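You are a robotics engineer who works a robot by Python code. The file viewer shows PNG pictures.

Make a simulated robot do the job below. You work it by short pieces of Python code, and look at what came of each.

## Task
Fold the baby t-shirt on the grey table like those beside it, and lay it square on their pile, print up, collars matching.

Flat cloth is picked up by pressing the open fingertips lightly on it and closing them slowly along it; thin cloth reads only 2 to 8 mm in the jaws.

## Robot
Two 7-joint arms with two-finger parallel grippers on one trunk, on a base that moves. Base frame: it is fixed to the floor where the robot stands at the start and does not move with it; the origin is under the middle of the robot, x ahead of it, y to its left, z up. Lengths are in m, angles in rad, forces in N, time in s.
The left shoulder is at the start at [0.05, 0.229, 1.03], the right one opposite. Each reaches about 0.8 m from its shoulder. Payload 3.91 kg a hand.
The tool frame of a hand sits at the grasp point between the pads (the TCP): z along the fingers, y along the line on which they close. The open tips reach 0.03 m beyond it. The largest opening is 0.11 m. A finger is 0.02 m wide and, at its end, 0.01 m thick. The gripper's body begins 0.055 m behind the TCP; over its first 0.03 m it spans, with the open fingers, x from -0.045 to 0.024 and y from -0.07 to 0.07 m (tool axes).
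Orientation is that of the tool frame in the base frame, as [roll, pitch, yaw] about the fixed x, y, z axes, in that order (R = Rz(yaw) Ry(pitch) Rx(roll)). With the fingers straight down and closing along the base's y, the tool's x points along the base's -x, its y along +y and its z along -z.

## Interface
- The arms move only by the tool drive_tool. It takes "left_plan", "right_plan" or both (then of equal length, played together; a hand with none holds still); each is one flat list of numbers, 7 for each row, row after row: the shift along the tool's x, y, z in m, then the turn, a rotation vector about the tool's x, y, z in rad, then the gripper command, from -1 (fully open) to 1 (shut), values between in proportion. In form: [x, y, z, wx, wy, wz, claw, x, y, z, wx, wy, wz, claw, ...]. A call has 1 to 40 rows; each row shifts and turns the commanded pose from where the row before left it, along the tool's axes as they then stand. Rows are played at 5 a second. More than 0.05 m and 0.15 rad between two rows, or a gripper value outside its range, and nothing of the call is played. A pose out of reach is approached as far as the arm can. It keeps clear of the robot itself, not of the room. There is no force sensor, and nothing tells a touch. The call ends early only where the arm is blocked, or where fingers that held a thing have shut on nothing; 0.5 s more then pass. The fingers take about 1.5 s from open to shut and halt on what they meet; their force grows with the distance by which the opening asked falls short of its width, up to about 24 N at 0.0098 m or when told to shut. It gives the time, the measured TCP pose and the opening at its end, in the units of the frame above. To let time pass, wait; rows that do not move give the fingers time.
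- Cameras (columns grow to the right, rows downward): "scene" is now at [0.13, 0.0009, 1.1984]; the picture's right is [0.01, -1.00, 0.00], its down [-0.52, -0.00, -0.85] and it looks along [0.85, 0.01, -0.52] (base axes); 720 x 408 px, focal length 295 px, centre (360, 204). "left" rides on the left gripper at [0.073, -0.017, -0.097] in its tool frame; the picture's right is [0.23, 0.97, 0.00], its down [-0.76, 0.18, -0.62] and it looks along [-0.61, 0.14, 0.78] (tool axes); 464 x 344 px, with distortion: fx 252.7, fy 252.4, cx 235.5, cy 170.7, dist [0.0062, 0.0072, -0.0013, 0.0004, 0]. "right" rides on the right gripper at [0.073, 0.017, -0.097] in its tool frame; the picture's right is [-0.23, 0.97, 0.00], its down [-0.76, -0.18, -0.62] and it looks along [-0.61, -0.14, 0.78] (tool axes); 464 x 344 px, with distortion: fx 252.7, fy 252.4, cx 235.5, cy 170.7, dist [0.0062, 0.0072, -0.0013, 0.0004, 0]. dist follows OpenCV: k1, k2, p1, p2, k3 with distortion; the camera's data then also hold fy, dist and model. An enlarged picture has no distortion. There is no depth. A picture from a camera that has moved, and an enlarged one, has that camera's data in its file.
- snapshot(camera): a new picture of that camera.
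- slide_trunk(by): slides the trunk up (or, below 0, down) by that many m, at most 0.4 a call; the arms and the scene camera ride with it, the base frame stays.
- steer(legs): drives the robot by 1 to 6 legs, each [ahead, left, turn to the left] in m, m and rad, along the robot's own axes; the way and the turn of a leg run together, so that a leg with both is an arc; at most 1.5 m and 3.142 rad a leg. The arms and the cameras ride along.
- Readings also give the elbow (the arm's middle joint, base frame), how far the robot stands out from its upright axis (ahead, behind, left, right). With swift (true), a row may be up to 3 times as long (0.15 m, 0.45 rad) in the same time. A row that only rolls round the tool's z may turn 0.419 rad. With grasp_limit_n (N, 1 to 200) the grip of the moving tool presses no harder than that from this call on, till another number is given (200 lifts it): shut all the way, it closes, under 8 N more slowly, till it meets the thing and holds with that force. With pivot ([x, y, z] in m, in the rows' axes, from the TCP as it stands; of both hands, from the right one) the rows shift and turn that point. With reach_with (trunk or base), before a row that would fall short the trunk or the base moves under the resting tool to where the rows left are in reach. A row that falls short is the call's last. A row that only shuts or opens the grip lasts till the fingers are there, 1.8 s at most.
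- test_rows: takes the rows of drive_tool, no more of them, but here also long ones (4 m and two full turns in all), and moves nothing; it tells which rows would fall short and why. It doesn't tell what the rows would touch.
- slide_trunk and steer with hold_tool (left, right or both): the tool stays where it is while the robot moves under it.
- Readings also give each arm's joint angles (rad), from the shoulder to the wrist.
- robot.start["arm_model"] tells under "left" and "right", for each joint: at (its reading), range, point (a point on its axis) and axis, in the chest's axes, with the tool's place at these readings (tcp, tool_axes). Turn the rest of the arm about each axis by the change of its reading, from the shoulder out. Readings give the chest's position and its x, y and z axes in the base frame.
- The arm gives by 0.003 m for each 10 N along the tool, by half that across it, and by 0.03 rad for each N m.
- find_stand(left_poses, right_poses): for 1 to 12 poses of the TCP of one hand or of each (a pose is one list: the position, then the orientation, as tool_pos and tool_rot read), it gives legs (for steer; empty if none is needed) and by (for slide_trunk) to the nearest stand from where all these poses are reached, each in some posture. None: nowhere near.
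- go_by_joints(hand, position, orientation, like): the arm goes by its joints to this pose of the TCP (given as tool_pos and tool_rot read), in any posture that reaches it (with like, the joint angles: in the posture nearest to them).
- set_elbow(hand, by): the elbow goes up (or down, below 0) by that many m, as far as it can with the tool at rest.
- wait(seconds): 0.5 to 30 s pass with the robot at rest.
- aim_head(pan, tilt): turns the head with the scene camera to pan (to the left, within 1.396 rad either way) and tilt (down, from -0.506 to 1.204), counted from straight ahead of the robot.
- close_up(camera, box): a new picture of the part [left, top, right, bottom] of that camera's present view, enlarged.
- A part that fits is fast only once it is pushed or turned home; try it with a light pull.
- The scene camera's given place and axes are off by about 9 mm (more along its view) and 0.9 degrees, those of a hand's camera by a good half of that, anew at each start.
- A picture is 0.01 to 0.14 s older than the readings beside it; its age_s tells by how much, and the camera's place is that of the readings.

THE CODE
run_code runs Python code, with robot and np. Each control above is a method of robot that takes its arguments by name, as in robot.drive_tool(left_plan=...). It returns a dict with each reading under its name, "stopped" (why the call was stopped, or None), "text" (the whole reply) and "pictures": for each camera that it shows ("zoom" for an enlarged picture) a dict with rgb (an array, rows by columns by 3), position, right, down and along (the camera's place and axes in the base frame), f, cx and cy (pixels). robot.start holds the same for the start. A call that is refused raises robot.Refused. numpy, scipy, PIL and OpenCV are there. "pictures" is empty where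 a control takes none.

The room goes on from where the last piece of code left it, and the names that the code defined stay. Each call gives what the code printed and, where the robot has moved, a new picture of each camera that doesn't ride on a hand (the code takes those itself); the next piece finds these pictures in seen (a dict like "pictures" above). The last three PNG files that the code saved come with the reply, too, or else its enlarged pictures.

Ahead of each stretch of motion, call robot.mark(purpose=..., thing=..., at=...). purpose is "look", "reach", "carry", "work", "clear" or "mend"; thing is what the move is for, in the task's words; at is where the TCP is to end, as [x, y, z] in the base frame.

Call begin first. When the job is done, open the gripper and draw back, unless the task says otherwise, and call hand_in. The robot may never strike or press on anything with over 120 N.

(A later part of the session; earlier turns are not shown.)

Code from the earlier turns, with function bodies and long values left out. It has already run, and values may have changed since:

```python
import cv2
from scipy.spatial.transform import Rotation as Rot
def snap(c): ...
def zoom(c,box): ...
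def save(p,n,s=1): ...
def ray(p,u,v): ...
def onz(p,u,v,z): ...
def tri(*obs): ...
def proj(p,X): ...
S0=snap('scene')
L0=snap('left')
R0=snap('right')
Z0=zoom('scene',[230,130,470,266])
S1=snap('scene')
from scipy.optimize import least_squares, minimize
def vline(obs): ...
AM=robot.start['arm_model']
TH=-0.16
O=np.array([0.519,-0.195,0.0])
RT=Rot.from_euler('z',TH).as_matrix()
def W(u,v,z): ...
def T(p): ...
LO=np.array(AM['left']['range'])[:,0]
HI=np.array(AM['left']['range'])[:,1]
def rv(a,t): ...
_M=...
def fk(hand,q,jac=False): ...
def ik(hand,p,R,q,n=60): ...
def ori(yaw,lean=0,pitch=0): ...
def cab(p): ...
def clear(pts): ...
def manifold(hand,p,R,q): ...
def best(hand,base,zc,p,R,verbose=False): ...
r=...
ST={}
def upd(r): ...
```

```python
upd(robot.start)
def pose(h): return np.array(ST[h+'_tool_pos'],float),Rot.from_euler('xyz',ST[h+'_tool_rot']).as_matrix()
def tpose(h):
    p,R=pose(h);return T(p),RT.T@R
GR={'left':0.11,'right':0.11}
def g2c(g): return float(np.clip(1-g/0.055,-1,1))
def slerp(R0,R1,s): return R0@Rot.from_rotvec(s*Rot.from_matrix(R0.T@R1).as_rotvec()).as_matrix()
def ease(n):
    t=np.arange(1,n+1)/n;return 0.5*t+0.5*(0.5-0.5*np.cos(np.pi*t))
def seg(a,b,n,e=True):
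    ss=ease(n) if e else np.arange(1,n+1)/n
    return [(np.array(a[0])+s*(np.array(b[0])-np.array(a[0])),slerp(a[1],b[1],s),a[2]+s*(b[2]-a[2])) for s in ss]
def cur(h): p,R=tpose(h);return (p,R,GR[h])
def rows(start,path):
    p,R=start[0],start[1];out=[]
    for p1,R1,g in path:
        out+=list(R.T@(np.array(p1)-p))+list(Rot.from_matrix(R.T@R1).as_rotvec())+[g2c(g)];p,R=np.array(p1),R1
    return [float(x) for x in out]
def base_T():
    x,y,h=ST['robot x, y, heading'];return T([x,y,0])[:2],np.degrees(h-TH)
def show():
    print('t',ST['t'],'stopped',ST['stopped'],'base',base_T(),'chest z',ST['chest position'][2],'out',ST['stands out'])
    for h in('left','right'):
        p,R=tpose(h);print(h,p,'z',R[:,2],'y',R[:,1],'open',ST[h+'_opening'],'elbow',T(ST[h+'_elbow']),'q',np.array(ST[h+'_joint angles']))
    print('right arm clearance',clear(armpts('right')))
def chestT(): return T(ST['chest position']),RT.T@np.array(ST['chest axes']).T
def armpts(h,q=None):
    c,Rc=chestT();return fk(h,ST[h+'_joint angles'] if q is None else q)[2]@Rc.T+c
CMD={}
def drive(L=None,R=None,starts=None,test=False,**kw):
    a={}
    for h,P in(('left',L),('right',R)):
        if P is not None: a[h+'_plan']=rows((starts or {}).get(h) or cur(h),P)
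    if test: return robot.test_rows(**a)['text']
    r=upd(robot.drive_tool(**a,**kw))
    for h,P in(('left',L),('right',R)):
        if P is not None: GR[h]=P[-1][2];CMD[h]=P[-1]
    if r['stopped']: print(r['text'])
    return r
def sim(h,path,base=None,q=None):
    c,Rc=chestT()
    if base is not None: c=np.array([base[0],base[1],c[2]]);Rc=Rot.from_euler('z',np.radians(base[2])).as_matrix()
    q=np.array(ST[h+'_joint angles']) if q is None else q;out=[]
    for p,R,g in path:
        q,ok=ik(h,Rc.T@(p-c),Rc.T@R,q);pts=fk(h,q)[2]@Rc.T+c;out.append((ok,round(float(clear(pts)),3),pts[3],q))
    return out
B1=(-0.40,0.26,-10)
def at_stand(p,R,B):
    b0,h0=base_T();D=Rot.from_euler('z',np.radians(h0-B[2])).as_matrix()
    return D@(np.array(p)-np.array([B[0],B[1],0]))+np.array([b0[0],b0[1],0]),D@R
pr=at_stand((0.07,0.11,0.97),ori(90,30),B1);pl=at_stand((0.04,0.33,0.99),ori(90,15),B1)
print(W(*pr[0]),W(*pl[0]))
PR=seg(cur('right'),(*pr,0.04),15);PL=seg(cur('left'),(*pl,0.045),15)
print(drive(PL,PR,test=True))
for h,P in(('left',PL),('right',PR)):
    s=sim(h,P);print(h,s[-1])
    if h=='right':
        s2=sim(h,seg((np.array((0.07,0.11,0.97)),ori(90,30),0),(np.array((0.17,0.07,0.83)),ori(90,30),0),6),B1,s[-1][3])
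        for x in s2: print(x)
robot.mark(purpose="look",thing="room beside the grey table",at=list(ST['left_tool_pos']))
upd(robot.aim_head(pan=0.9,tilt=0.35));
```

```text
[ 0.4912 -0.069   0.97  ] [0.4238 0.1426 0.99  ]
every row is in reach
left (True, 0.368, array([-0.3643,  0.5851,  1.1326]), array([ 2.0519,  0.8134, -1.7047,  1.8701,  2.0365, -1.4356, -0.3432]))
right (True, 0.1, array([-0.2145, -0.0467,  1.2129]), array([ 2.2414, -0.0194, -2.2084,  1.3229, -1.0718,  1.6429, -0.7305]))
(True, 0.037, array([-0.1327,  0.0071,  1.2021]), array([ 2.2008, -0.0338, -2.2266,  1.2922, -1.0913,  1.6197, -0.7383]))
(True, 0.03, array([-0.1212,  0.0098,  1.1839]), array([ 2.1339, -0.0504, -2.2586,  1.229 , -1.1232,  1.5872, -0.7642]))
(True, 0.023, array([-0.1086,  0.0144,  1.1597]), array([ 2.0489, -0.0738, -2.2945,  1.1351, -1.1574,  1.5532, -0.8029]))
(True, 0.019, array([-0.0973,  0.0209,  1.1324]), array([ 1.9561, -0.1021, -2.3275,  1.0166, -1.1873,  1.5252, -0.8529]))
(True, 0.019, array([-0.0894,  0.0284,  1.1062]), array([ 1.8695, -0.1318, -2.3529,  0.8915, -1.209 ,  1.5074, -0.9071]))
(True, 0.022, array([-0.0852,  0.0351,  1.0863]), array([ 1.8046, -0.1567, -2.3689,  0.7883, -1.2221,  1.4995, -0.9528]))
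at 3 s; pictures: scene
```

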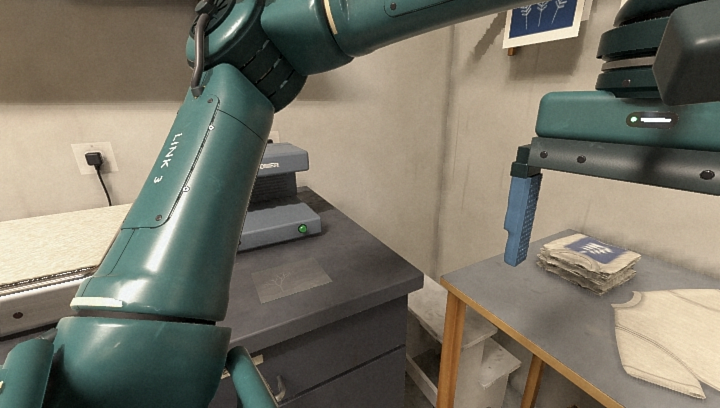

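```python
S2=snap('scene')
for n,(u,v) in dict(corner=(422,273),dev=(321,233),dev2=(240,252),backcorner=(305,186),board=(90,300),board0=(0,335),edge=(230,337)).items(): print(n,T(onz(S2,u,v,0.885)))
for v in (0.85,0.9,1.0):
    o,d=ray(S2,308,150);o=T(o);d=RT.T@d;print(o+d*(v-o[1])/d[1])
o,d=ray(S2,100,100);o=T(o);d=RT.T@d;print('upper',[o+d*(v-o[1])/d[1] for v in(0.85,1.2)])
Zp=zoom('scene',[525,225,655,299]);save(Zp,'a.png',2)
save(zoom('scene',[0,0,400,227]),'b.png')
save(zoom('scene',[460,0,620,90]),'c.png')
```

```text
corner [-0.1056  0.5883  0.885 ]
dev [-0.2121  0.8586  0.885 ]
dev2 [-0.4104  0.8566  0.885 ]
backcorner [-0.1054  1.2837  0.885 ]
board [-0.6643  0.8067  0.885 ]
board0 [-0.7603  0.7688  0.885 ]
edge [-0.4629  0.5973  0.885 ]
[-0.2366  0.85    1.1028]
[-0.2191  0.9     1.0938]
[-0.1839  1.      1.0757]
upper [array([-0.5807,  0.85  ,  1.2122]), array([-0.6448,  1.2   ,  1.2085])]
at 3 s; pictures: a.png, b.png, c.png
```

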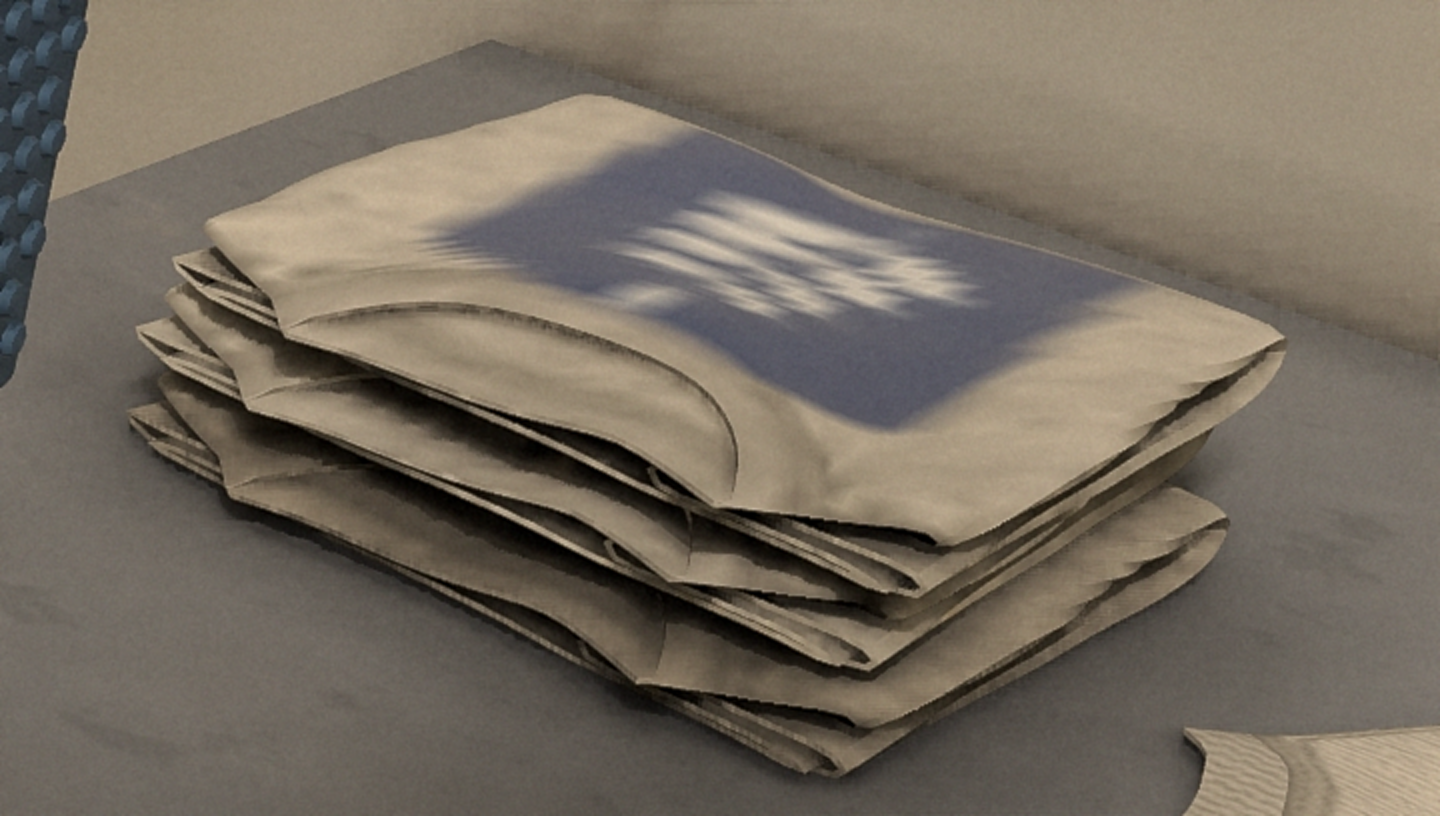

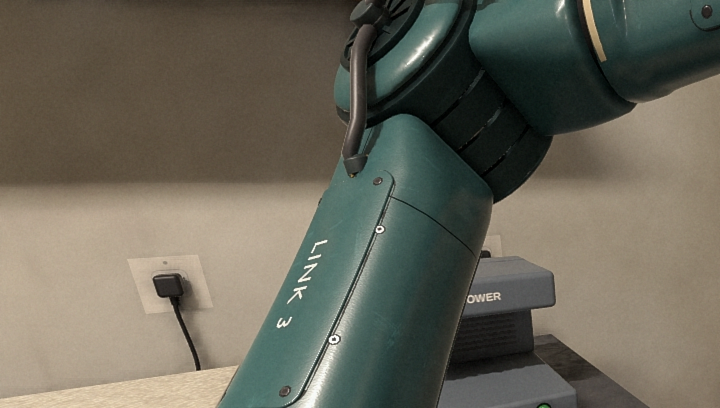

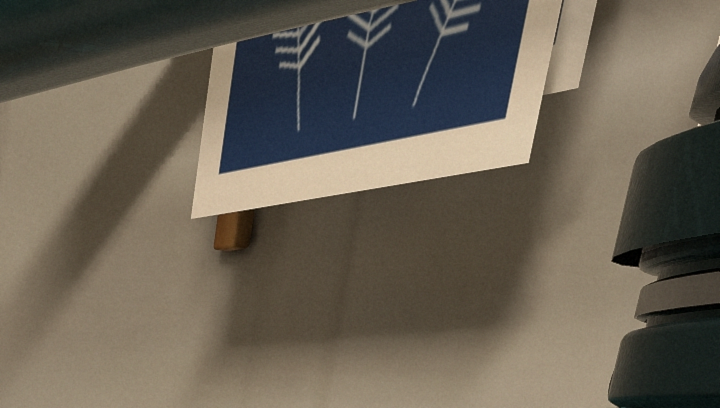

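```python
robot.mark(purpose="reach",thing="near sleeve and hem of the t-shirt",at=list(W(*pl[0])))
drive(PL,PR)
upd(robot.aim_head(pan=0.0,tilt=0.65))
show()
L1=snap('left');R1=snap('right');S3=snap('scene')
save(L1,'a.png',2);save(R1,'b.png',2)
```

```text
t 8.1 stopped None base (array([-0.5408,  0.1083]), np.float64(9.052733163067007)) chest z 1.0303 out [0.54, 0.3, 0.51, 0.3]
left [-0.1481  0.3182  0.9896] z [ 0.0886 -0.2434 -0.9659] y [0.944  0.3298 0.0035] open 0.0449 elbow [-0.3639  0.5856  1.1321] q [ 2.047  0.815 -1.7    1.874  2.03  -1.436 -0.339]
right [-0.0478  0.1197  0.9697] z [ 0.1659 -0.473  -0.8653] y [0.9444 0.3288 0.0014] open 0.0396 elbow [-0.212  -0.0485  1.2122] q [ 2.232 -0.012 -2.194  1.33  -1.089  1.649 -0.723]
right arm clearance 0.09853530057425872
at 8 s; pictures: scene, a.png, b.png
```

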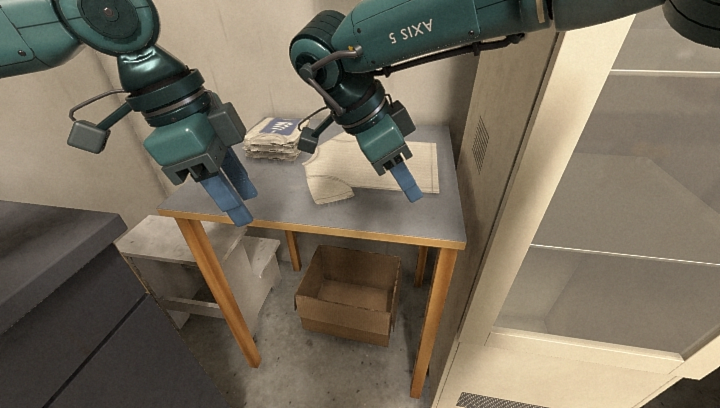

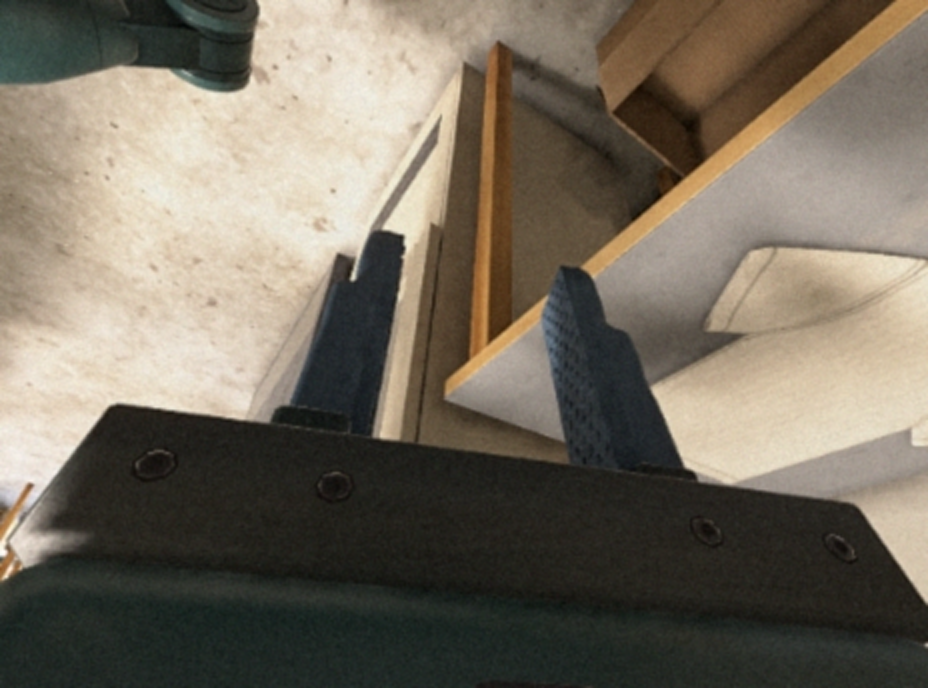

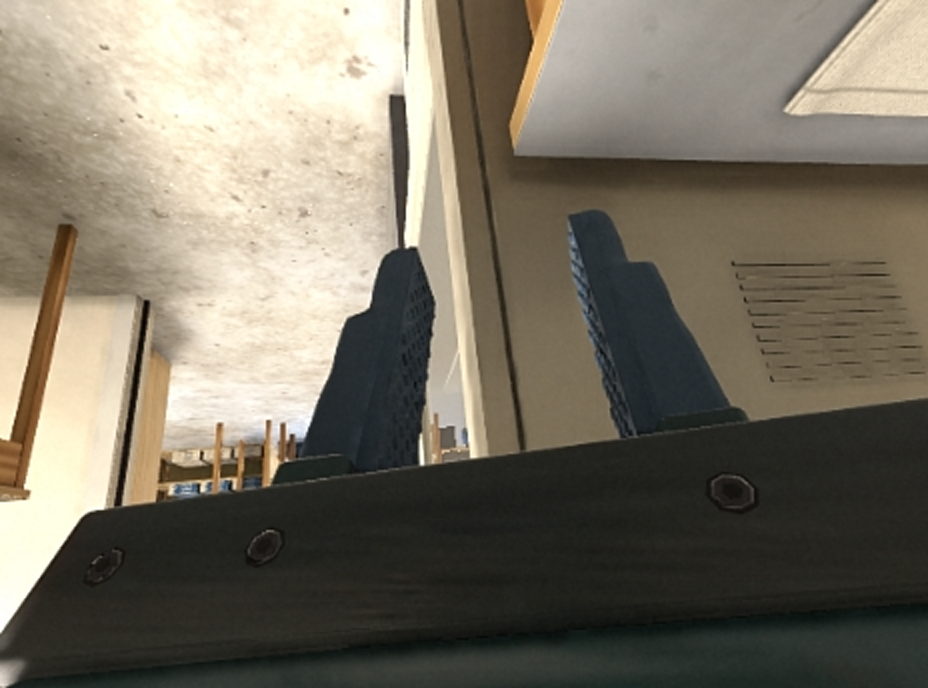

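```python
for z in (0.0,0.1,0.2,0.3,0.5,0.6):
    print(z,onz(L1,250/2,80/2,z),onz(L1,257/2,10/2,z),onz(L1,0,83/2,z))
save(zoom('left',[0,0,160,119]),'a.png',2)
print('FR',[T(tri((S3,466,242),(L1,446/2,398/2),(R1,516/2,154/2),(R0,674/3,398/3),(L0,124/3,331/3))[0])],tri((L1,446/2,398/2),(R1,516/2,154/2),(R0,674/3,398/3),(L0,124/3,331/3)))
print('hem',T(tri((R1,783/2,111/2),(R0,758/3,589/3))[0]),T(tri((R1,783/2,111/2),(S0,442,225.5))[0]))
print('cuff',T(tri((L1,705/2,330/2),(L0,483/3,571/3),(R0,1059/3,541/3))[0]),T(tri((L1,752/2,250/2),(L0,598/3,556/3))[0]))
print('cab',[T(np.r_[vline(o)[0],0]) for o in ([(R1,445/2,100/2),(R1,484/2,450/2),(L0,0,290/3),(L0,275/3,137/3),(R0,520/3,712/3),(R0,640/3,190/3)],)])
```

```text
0.0 [ 0.1062 -0.4618  0.    ] [ 0.1118 -0.3157  0.    ] [-0.4001 -0.7044  0.    ]
0.1 [ 0.1328 -0.3965  0.1   ] [ 0.1379 -0.264   0.1   ] [-0.3259 -0.6163  0.1   ]
0.2 [ 0.1595 -0.3311  0.2   ] [ 0.1641 -0.2124  0.2   ] [-0.2516 -0.5282  0.2   ]
0.3 [ 0.1862 -0.2658  0.3   ] [ 0.1902 -0.1608  0.3   ] [-0.1774 -0.44    0.3   ]
0.5 [ 0.2396 -0.1351  0.5   ] [ 0.2426 -0.0576  0.5   ] [-0.0289 -0.2638  0.5   ]
0.6 [ 0.2663 -0.0698  0.6   ] [ 0.2687 -0.006   0.6   ] [ 0.0453 -0.1757  0.6   ]
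FR [array([ 0.0096, -0.0007,  0.8001])] (array([ 0.5281, -0.1952,  0.8027]), [0.002, 0.0062, 0.0062, 0.0027])
hem [0.1528 0.0461 0.8103] [0.1671 0.0369 0.7996]
cuff [0.1091 0.2304 0.8167] [0.0602 0.3015 0.819 ]
cab [array([-0.0182, -0.0354,  0.    ])]
at 8 s; pictures: a.png
```

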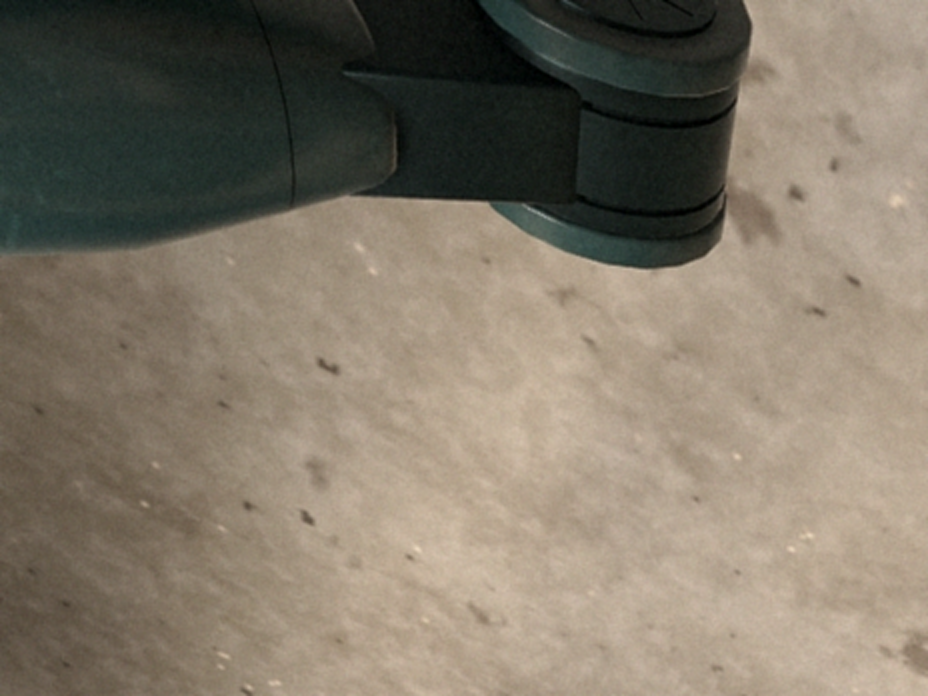

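```python
def leg_to(B):
    b0,h0=base_T();phi=np.radians(B[2]-h0);h=np.radians(h0)
    D=np.array([[np.cos(h),np.sin(h)],[-np.sin(h),np.cos(h)]])@(np.array(B[:2])-b0)
    if abs(phi)>1e-4:
        V=np.array([[np.sin(phi),-(1-np.cos(phi))],[1-np.cos(phi),np.sin(phi)]])/phi;D=np.linalg.solve(V,D)
    return [float(D[0]),float(D[1]),float(phi)]
B1=(-0.405,0.245,-10)
print(leg_to(B1))
robot.mark(purpose="reach",thing="near sleeve and hem of the t-shirt",at=list(W(0.035,0.315,0.99)))
upd(robot.steer(legs=[leg_to(B1)]))
show()
L2=snap('left');R2=snap('right');S4=snap('scene')
save(L2,'a.png',3);save(R2,'b.png',3);save(S4,'c.png',2)
```

```text
[0.13525386631124003, 0.13842471918055868, -0.33253292519943295]
t 10.1 stopped None base (array([-0.4088,  0.2448]), np.float64(-9.568395178684748)) chest z 1.0304 out [0.54, 0.3, 0.51, 0.3]
left [0.0338 0.3176 0.9902] z [ 0.0037 -0.259  -0.9659] y [1.     0.0086 0.0015] open 0.0449 elbow [-0.085   0.6397  1.1321] q [ 2.047  0.815 -1.7    1.873  2.032 -1.436 -0.339]
right [0.0651 0.0976 0.9699] z [ 0.0057 -0.5003 -0.8658] y [1.     0.009  0.0014] open 0.0396 elbow [-0.1445 -0.0091  1.2121] q [ 2.232 -0.012 -2.194  1.328 -1.087  1.649 -0.723]
right arm clearance 0.03781905489494872
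at 10 s; pictures: scene, a.png, b.png, c.png
```

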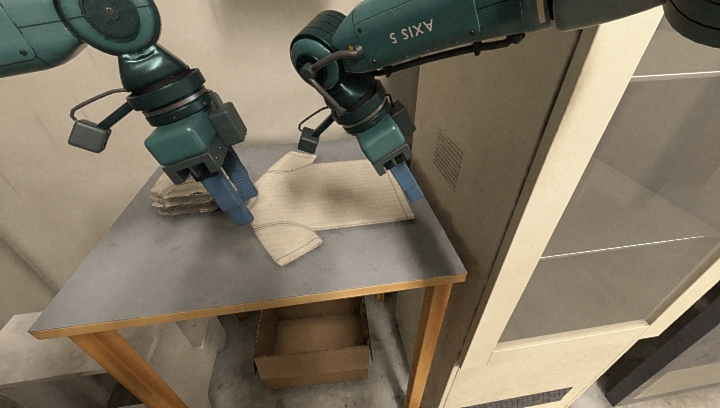

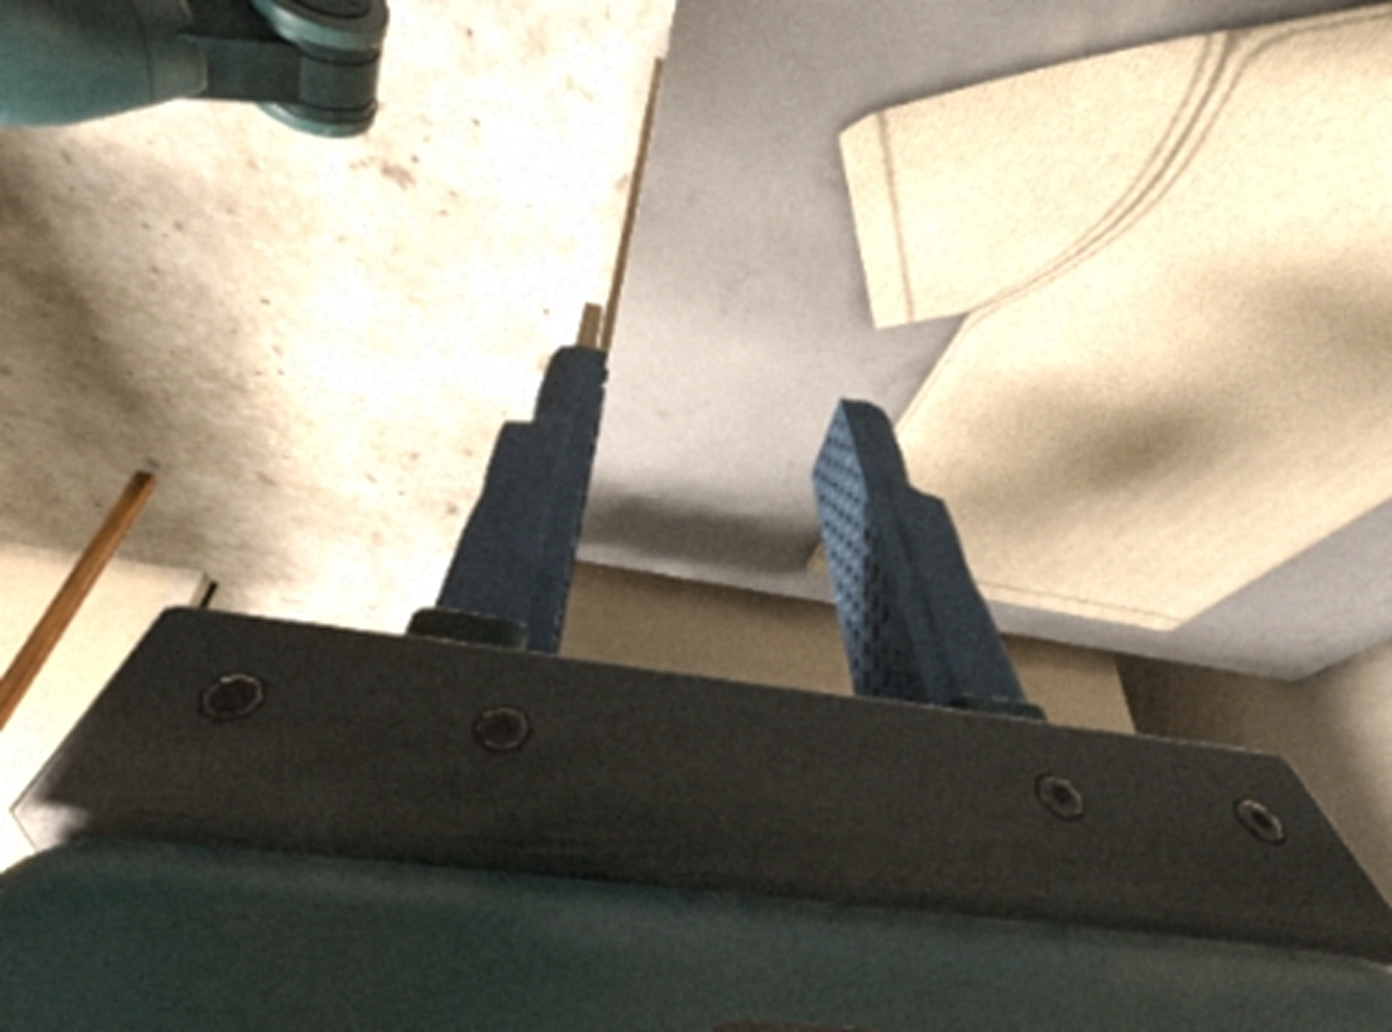

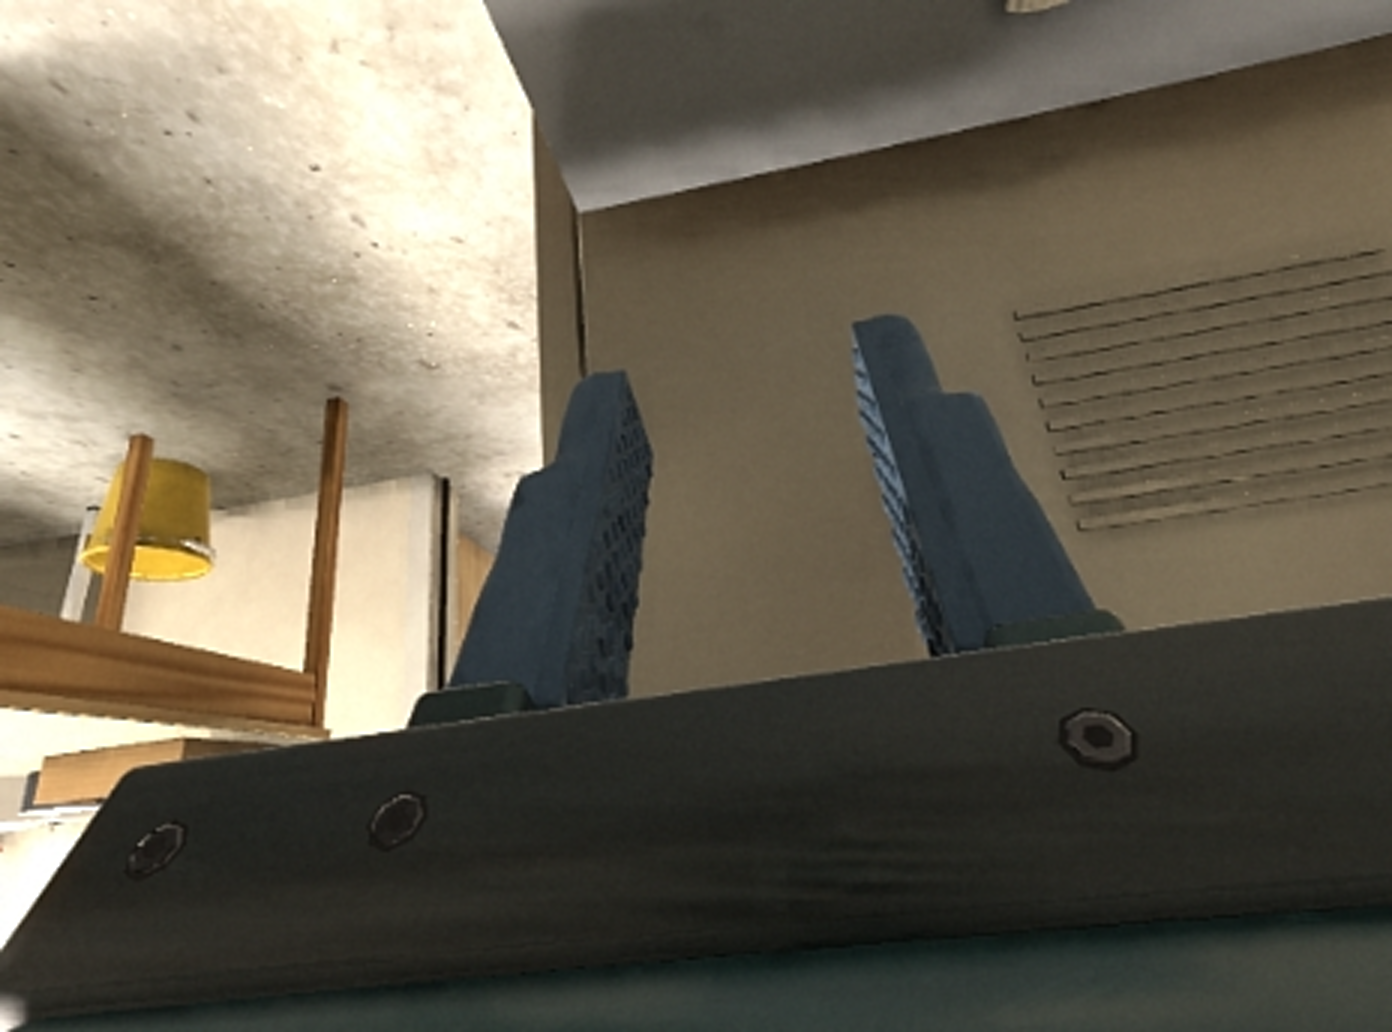

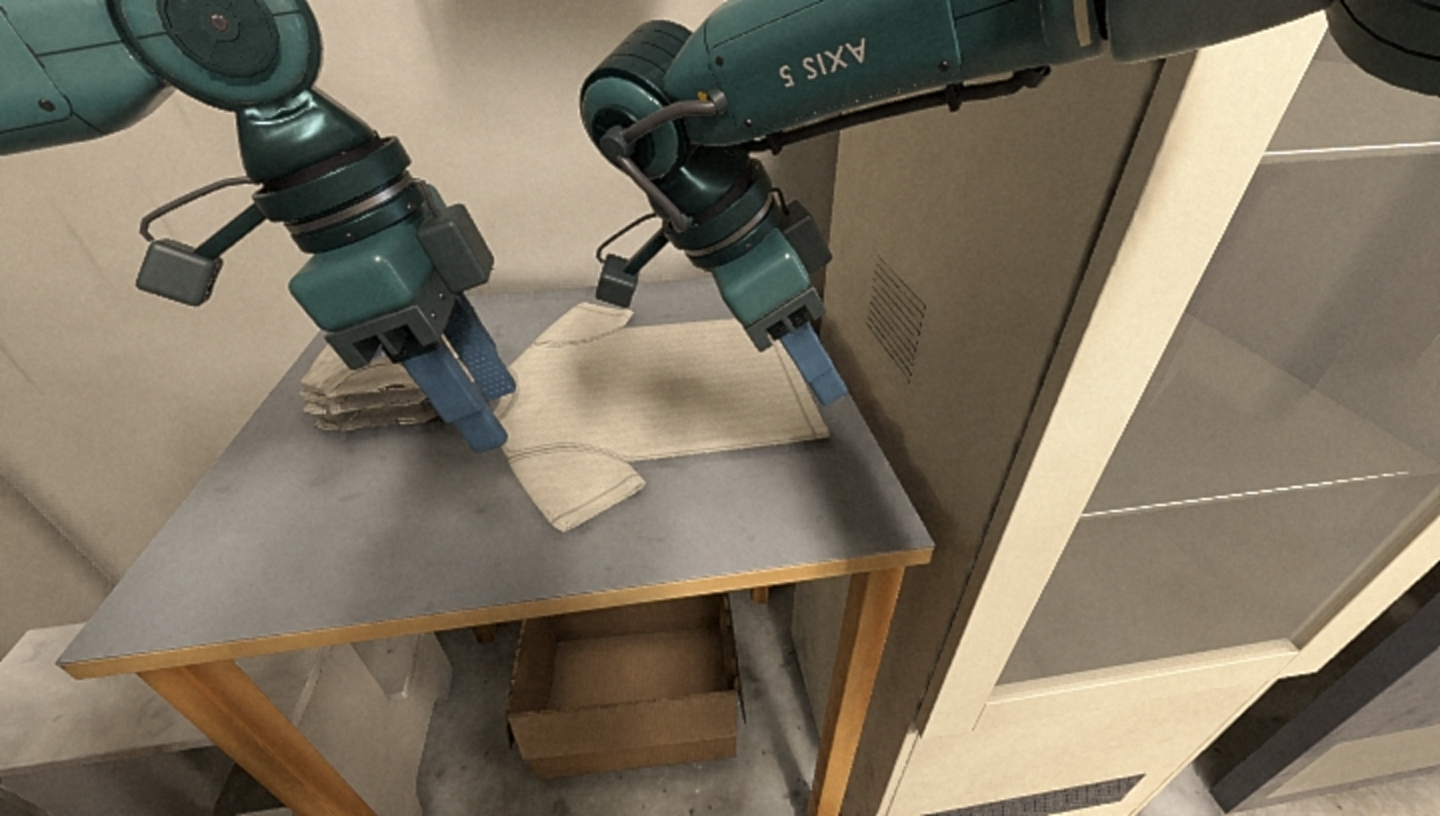

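```python
Z4=zoom('scene',[230,140,470,276])
OBS={
'FR':[(S0,'s',470.5,277.5),(S1,'s',472.5,76.5),(S3,'s',466,242),(S4,'s',467,273),(L0,'l',124/3,331/3),(R0,'r',674/3,398/3),(L1,'l',223,199),(R1,'r',258,77),(R2,'r',581/3,212/3)],
'FL':[(S0,'s',160,240),(S1,'s',123.5,40.5),(S2,'s',440,277),(S3,'s',157,208),(S4,'s',28.5,331)],
'BL':[(Z0,'s',123,57),(Zp,'s',246,20)],
'BR':[(L2,'l',1297/3,682/3),(S3,'s',448,124)],
'hemN':[(Z0,'s',636,288),(R0,'r',758/3,589/3),(R1,'r',391.5,55.5),(R2,'r',1007/3,12/3),(S4,'s',829/2,437/2),(L2,'l',808/3,568/3)],
'cuffNi':[(Z0,'s',382,292),(L0,'l',483/3,571/3),(R0,'r',1059/3,541/3),(L1,'l',352.5,165),(L2,'l',875/3,329/3),(S4,'s',323,242)],
'cuffNo':[(Z0,'s',270,321),(L0,'l',598/3,556/3),(L1,'l',376,125),(L2,'l',839/3,134/3),(S4,'s',561/2,531/2)],
'hemF':[(L2,'l',1170/3,631/3),(S3,'s',436,143),(L1,'l',731/2,483/2)],
'legR':[(L0,'l',465/3,104/3),(R0,'r',715/3,122/3),(L1,'l',250,21)],
'cabF':[(L0,'l',433/3,63/3),(R0,'r',677/3,97/3),(L1,'l',232.5,31.5)],
'vent':[(R1,'r',733/2,262/2),(R2,'r',1016/3,314/3),(S4,'s',909/2,382/2),(S0,'s',963/2,416/2)],
}
def adj(p,c):
    q=dict(p);Rc=np.stack([p['right'],p['down'],p['along']],1);Rc=Rot.from_matrix(Rc).as_matrix()
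    q['position']=np.array(p['position'])+Rc@c[3:];Rn=Rc@Rot.from_rotvec(c[:3]).as_matrix()
    q['right'],q['down'],q['along']=Rn.T;return q
def tips(st,h):
    p=np.array(st[h+'_tool_pos']);R=Rot.from_euler('xyz',st[h+'_tool_rot']).as_matrix();g=st[h+'_opening']/2
    return np.array([p+R@np.array([x,s*g,0.03]) for s in(-1,1) for x in(0.01,-0.01)])
ST2=dict(ST)
KN=[]
def BA(extra=[]):
    names=list(OBS);X0=np.concatenate([tri(*[(o[0],o[2],o[3]) for o in OBS[n]])[0] for n in names])
    def f(x):
        C=dict(zip('slr',x[:18].reshape(3,6)));X=dict(zip(names,x[19:].reshape(-1,3)));zt=x[18];r=[]
        for k,(sr,st) in dict(s=(0.011,0.006),l=(0.006,0.003),r=(0.006,0.003)).items(): r+=list(C[k][:3]/sr)+list(C[k][3:]/st)
        for n in names:
            for p,k,u,v in OBS[n]:
                d=np.linalg.norm(X[n]-p['position']);s=np.hypot(0.7*p['f']/280,(0.002 if k!='s' else 0.001)*p['f']/d)
                r+=list((proj(adj(p,C[k]),X[n])[0]-[u,v])/s)
        for n in('FR','FL','BL','BR'): r.append((X[n][2]-zt)/0.0005)
        for n in('hemN','hemF'): r.append((X[n][2]-zt-0.004)/0.002)
        for n in('legR','cabF'): r.append(X[n][2]/0.005)
        for p,k,Xk,u,v,s in KN: r+=list((proj(adj(p,C[k]),Xk)[0]-[u,v])/s)
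        for zz,s in extra: r.append((zt-zz)/s)
        return np.array(r)
    s=least_squares(f,np.r_[np.zeros(18),0.803,X0],loss='soft_l1')
    C=dict(zip('slr',s.x[:18].reshape(3,6)));X=dict(zip(names,s.x[19:].reshape(-1,3)))
    print('zt',s.x[18],'sd',np.sqrt(np.linalg.inv(s.jac.T@s.jac)[18,18]),'rms',np.sqrt(np.mean(s.fun**2)));print(C)
    for n in names: print(n,T(X[n]))
    return C,X,s.x[18]
CAL,XP,zt=BA()
def mark_pts(p,X,s=1,col=(255,0,0),im=None):
    if im is None: im=cv2.resize(p['rgb'],None,fx=s,fy=s,interpolation=cv2.INTER_CUBIC)
    for u,v in proj(p,X)*s: cv2.circle(im,(int(u),int(v)),3,col,-1)
    return im
ims=[]
for p,k,h in((L2,'l','left'),(R2,'r','right')):
    im=mark_pts(p,tips(ST,h),4);im=mark_pts(adj(p,CAL[k]),tips(ST,h),4,(0,255,0),im);ims.append(im[350:850,650:1350])
save(np.hstack(ims),'a.png')
X=np.vstack([tips(ST,'left'),tips(ST,'right')])
im=mark_pts(Z4,X,2);im=mark_pts(adj(Z4,CAL['s']),X,2,(0,255,0),im);save(im,'b.png')
```

```text
zt 0.7997268610464991 sd 0.002991800918052329 rms 0.7637488506360997
{'s': array([ 0.0052, -0.0062,  0.0118,  0.0077, -0.0003, -0.0033]), 'l': array([-0.0061,  0.0036,  0.007 , -0.0022, -0.0047, -0.007 ]), 'r': array([-0.0066, -0.0112, -0.0111, -0.0042,  0.0002,  0.0012])}
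FR [ 0.0072 -0.0064  0.7996]
FL [0.0179 0.6517 0.7997]
BL [0.5819 0.6434 0.7997]
BR [ 0.5695 -0.0164  0.7998]
hemN [0.1551 0.0359 0.8047]
cuffNi [0.1188 0.226  0.8065]
cuffNo [0.0729 0.3005 0.8063]
hemF [0.4192 0.0316 0.8043]
legR [ 0.0383  0.0156 -0.0032]
cabF [ 0.0033 -0.0395  0.0028]
vent [ 0.1582 -0.0407  0.859 ]
at 10 s; pictures: a.png, b.png
```

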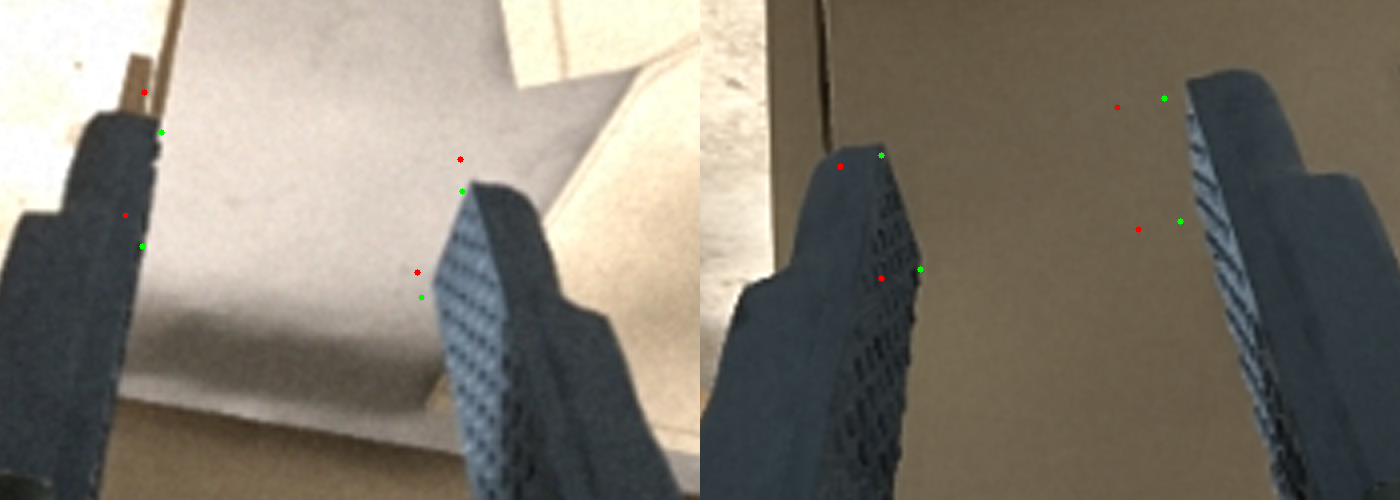

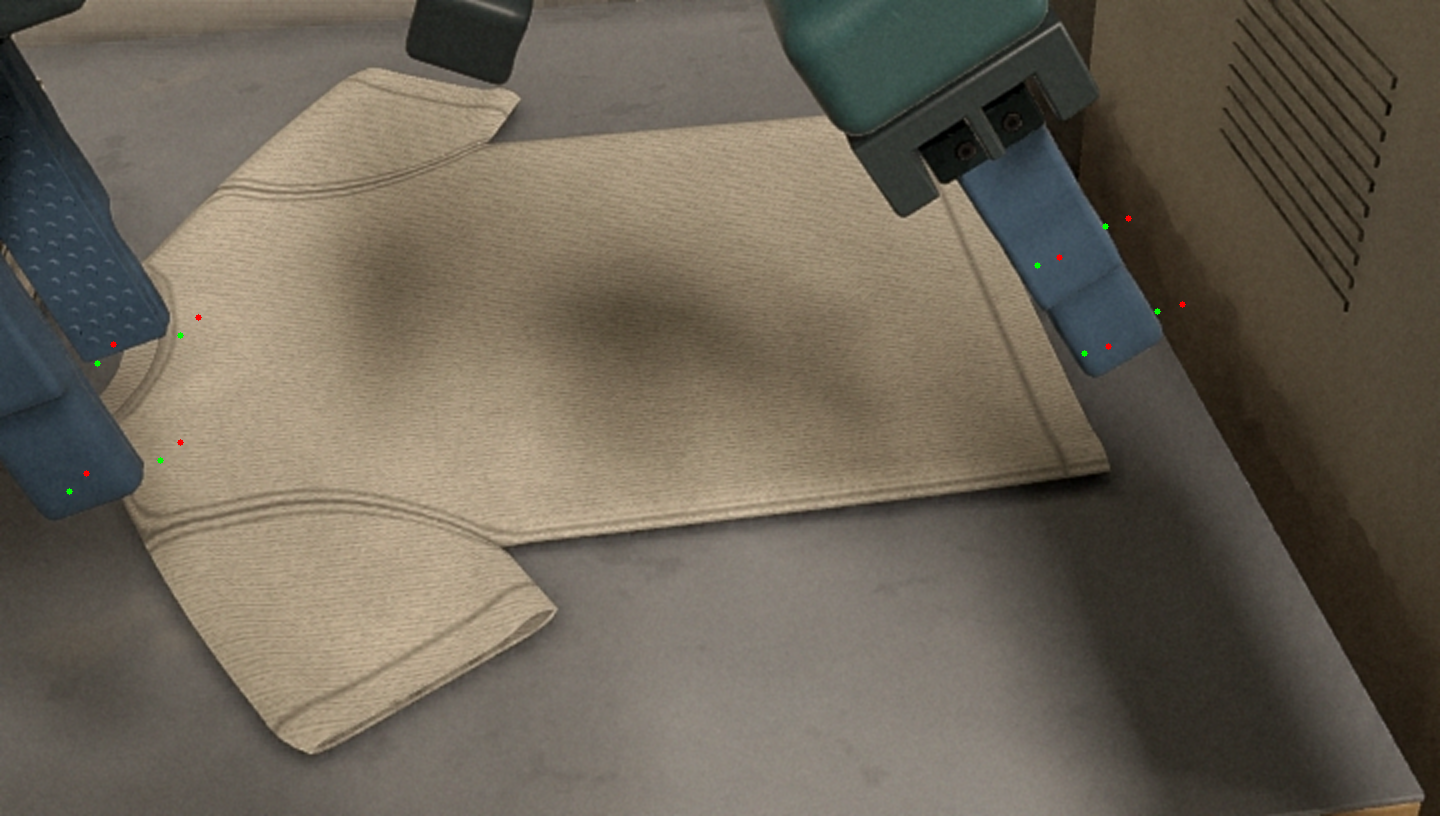

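```python
def tipsg(st,h,e=0.0012):
    s=dict(st);s[h+'_opening']=st[h+'_opening']+2*e;return tips(s,h)
tl=tipsg(ST2,'left');tr=tipsg(ST2,'right')
KN=[(L2,'l',X,(u+650)/4,(v+350)/4,1.5) for X,(u,v) in zip(tl[[0,2,3]],[(159,112),(472,181),(435,287)])]
KN+=[(R2,'r',X,(u+650)/4,(v+350)/4,1.5) for X,(u,v) in zip(tr,[(183,146),(222,268),(487,79),(497,210)])]
KN+=[(Z4,'s',tl[2],86/2,360/2,7),(Z4,'s',tl[3],172/2,332/2,7)]
OBS['hemN'].append((Z4,'s',1110/2,471/2));OBS['cuffNi'].append((Z4,'s',557/2,609/2));OBS['cuffNo'].append((Z4,'s',311/2,753/2))
OBS['pitN']=[(Z4,'s',503/2,546/2),(Z0,'s',372,266),(L2,'l',965/3,315/3)]
OBS['shN']=[(Z4,'s',149/2,547/2),(Z0,'s',239,238),(L2,'l',1222/3,31/3)]
CAL,XP,zt=BA()
def P(p,k,u,v,z=0.804,s=1): return T(onz(adj(p,CAL[k]),u/s,v/s,z))
for n,(u,v) in dict(cuffFo=(368,68),cuffFi=(521,97),pitF=(489,143),shF=(220,188),sideF=(825,117)).items(): print(n,P(Z4,'s',u,v,s=2))
for n,(u,v) in dict(neckN=(227,198),neckF=(258,152),shF=(313,122),cuffFo=(387,89),cuffFi=(442,107),pitF=(424,123)).items(): print('Z0',n,P(Z0,'s',u,v))
print('pile bottom',P(Zp,'s',840,776,0.802,2),P(Zp,'s',128,415,0.807,2),P(Zp,'s',1228,525,0.812,2))
for z in (0.845,0.855):
  print(z,[P(Zp,'s',u,v,z+dz,2) for u,v,dz in [(175,260,-0.008),(920,595,-0.012),(1285,342,0),(590,95,0),(283,333,-0.005),(718,507,-0.005)]])
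save(zoom('scene',[135,160,255,228]),'a.png',2)
```

```text
zt 0.8009698214664646 sd 0.0017134962768552244 rms 0.7152396034571015
{'s': array([ 0.0049, -0.0068,  0.012 ,  0.0089, -0.0009, -0.0034]), 'l': array([-0.0037,  0.0029,  0.0083, -0.0028, -0.0025, -0.0065]), 'r': array([-0.0038, -0.0088, -0.0097, -0.0059,  0.002 ,  0.0023])}
FR [ 0.0067 -0.0067  0.8009]
FL [0.0174 0.6502 0.8009]
BL [0.5798 0.6421 0.801 ]
BR [ 0.5669 -0.0168  0.8011]
hemN [0.1539 0.0354 0.8059]
cuffNi [0.1183 0.225  0.8077]
cuffNo [0.0726 0.299  0.8074]
hemF [0.4171 0.031  0.8056]
legR [ 0.0368  0.0169 -0.003 ]
cabF [ 0.0022 -0.0399  0.0028]
vent [ 0.1568 -0.0408  0.8602]
pitN [0.1518 0.2397 0.807 ]
shN [0.1726 0.3545 0.8079]
cuffFo [0.5129 0.29   0.804 ]
cuffFi [0.4686 0.2187 0.804 ]
pitF [0.4271 0.2351 0.804 ]
shF [0.4093 0.3513 0.804 ]
sideF [0.4221 0.0827 0.804 ]
Z0 neckN [0.2452 0.3901 0.804 ]
Z0 neckF [0.3383 0.3892 0.804 ]
Z0 shF [0.4145 0.3519 0.804 ]
Z0 cuffFo [0.5131 0.2893 0.804 ]
Z0 cuffFi [0.4718 0.2212 0.804 ]
Z0 pitF [0.4283 0.2351 0.804 ]
pile bottom [0.2689 0.4181 0.802 ] [0.2715 0.5663 0.807 ] [0.4237 0.4138 0.812 ]
0.845 [array([0.2965, 0.576 , 0.837 ]), array([0.2949, 0.4225, 0.833 ]), array([0.453 , 0.4221, 0.845 ]), array([0.4587, 0.5661, 0.845 ]), array([0.2778, 0.5404, 0.84  ]), array([0.2824, 0.4544, 0.84  ])]
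0.855 [array([0.2769, 0.5662, 0.847 ]), array([0.2756, 0.4167, 0.843 ]), array([0.4288, 0.4162, 0.855 ]), array([0.4344, 0.5563, 0.855 ]), array([0.2585, 0.5315, 0.85  ]), array([0.263 , 0.4477, 0.85  ])]
at 10 s; pictures: a.png
```

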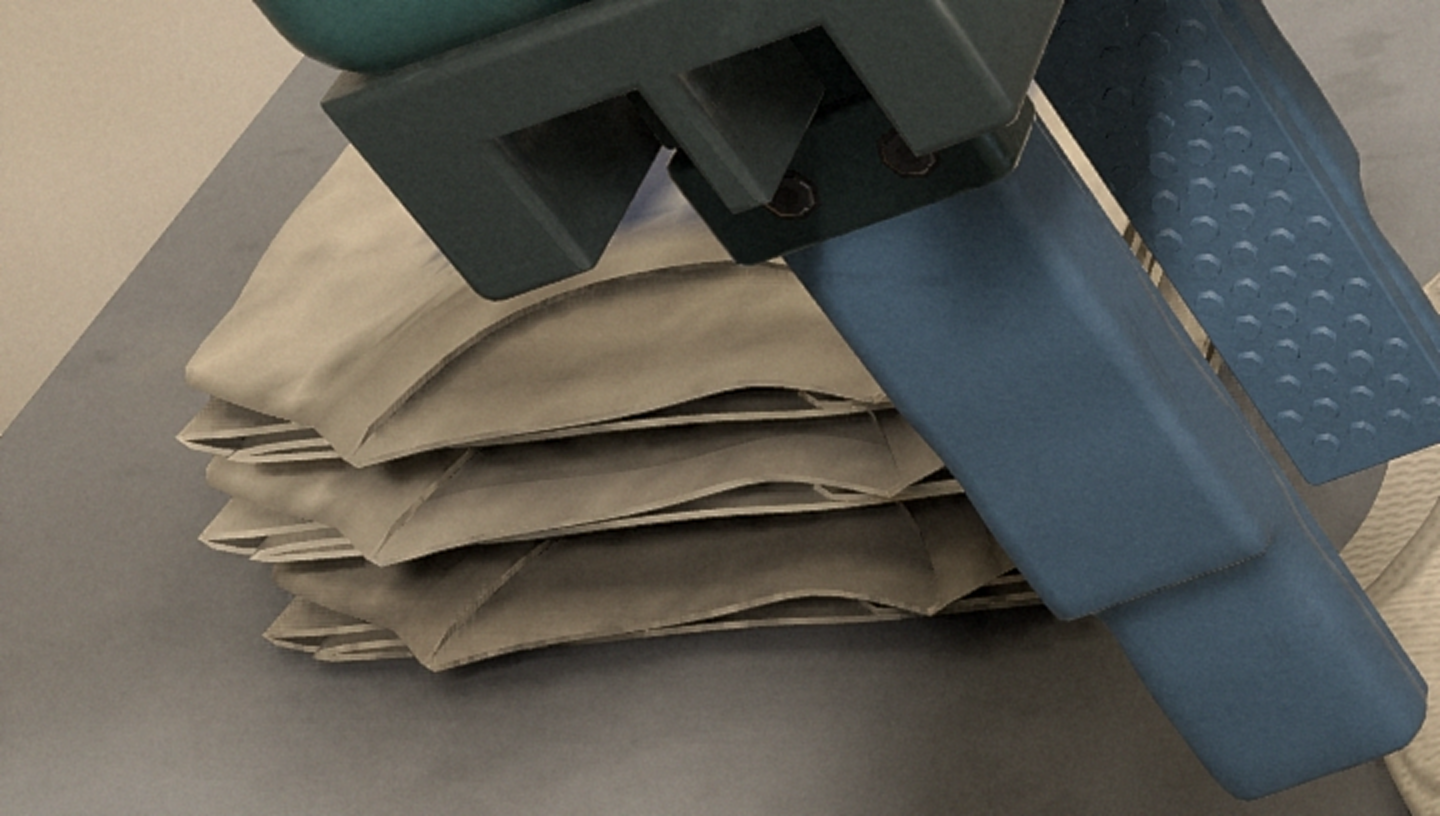

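```python
RR=ori(90,30);RL=ori(90,5)
gr=(np.array([0.163,0.066,0.850]),RR,0.04);gl=(np.array([0.086,0.294,0.850]),RL,0.045)
PR=seg(cur('right'),gr,8);PL=seg(cur('left'),gl,8)
print([x[1] for x in sim('right',PR)],sim('left',PL)[-1]);print(drive(PL,PR,test=True))
if min(x[1] for x in sim('right',PR))>0.008:
    robot.mark(purpose="reach",thing="near sleeve and hem of the t-shirt",at=list(W(*gl[0])))
    drive(PL,PR);show()
    L3=snap('left');R3=snap('right');ST3=dict(ST)
    save(L3,'a.png',3);save(R3,'b.png',3)
```

```text
[0.034, 0.028, 0.023, 0.019, 0.016, 0.015, 0.016, 0.018] (True, 0.291, array([-0.0386,  0.5793,  1.0909]), array([ 1.8229,  0.6024, -1.8816,  1.6896,  1.7927, -1.3035, -0.3746]))
every row is in reach
t 12.1 stopped None base (array([-0.4086,  0.2451]), np.float64(-9.568395178684748)) chest z 1.0313 out [0.65, 0.3, 0.46, 0.3]
left [0.0864 0.2938 0.8492] z [ 0.0035 -0.0909 -0.9959] y [ 1.     -0.0005  0.0036] open 0.0449 elbow [-0.037   0.5805  1.0889] q [ 1.81   0.606 -1.869  1.693  1.78  -1.306 -0.372]
right [0.1632 0.0657 0.8499] z [ 0.0025 -0.5029 -0.8643] y [1.     0.0044 0.0004] open 0.0396 elbow [-0.0899  0.0171  1.0859] q [ 1.791 -0.124 -2.22   0.789 -1.353  1.59  -0.941]
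right arm clearance 0.009607827305339586
at 12 s; pictures: scene, a.png, b.png
```

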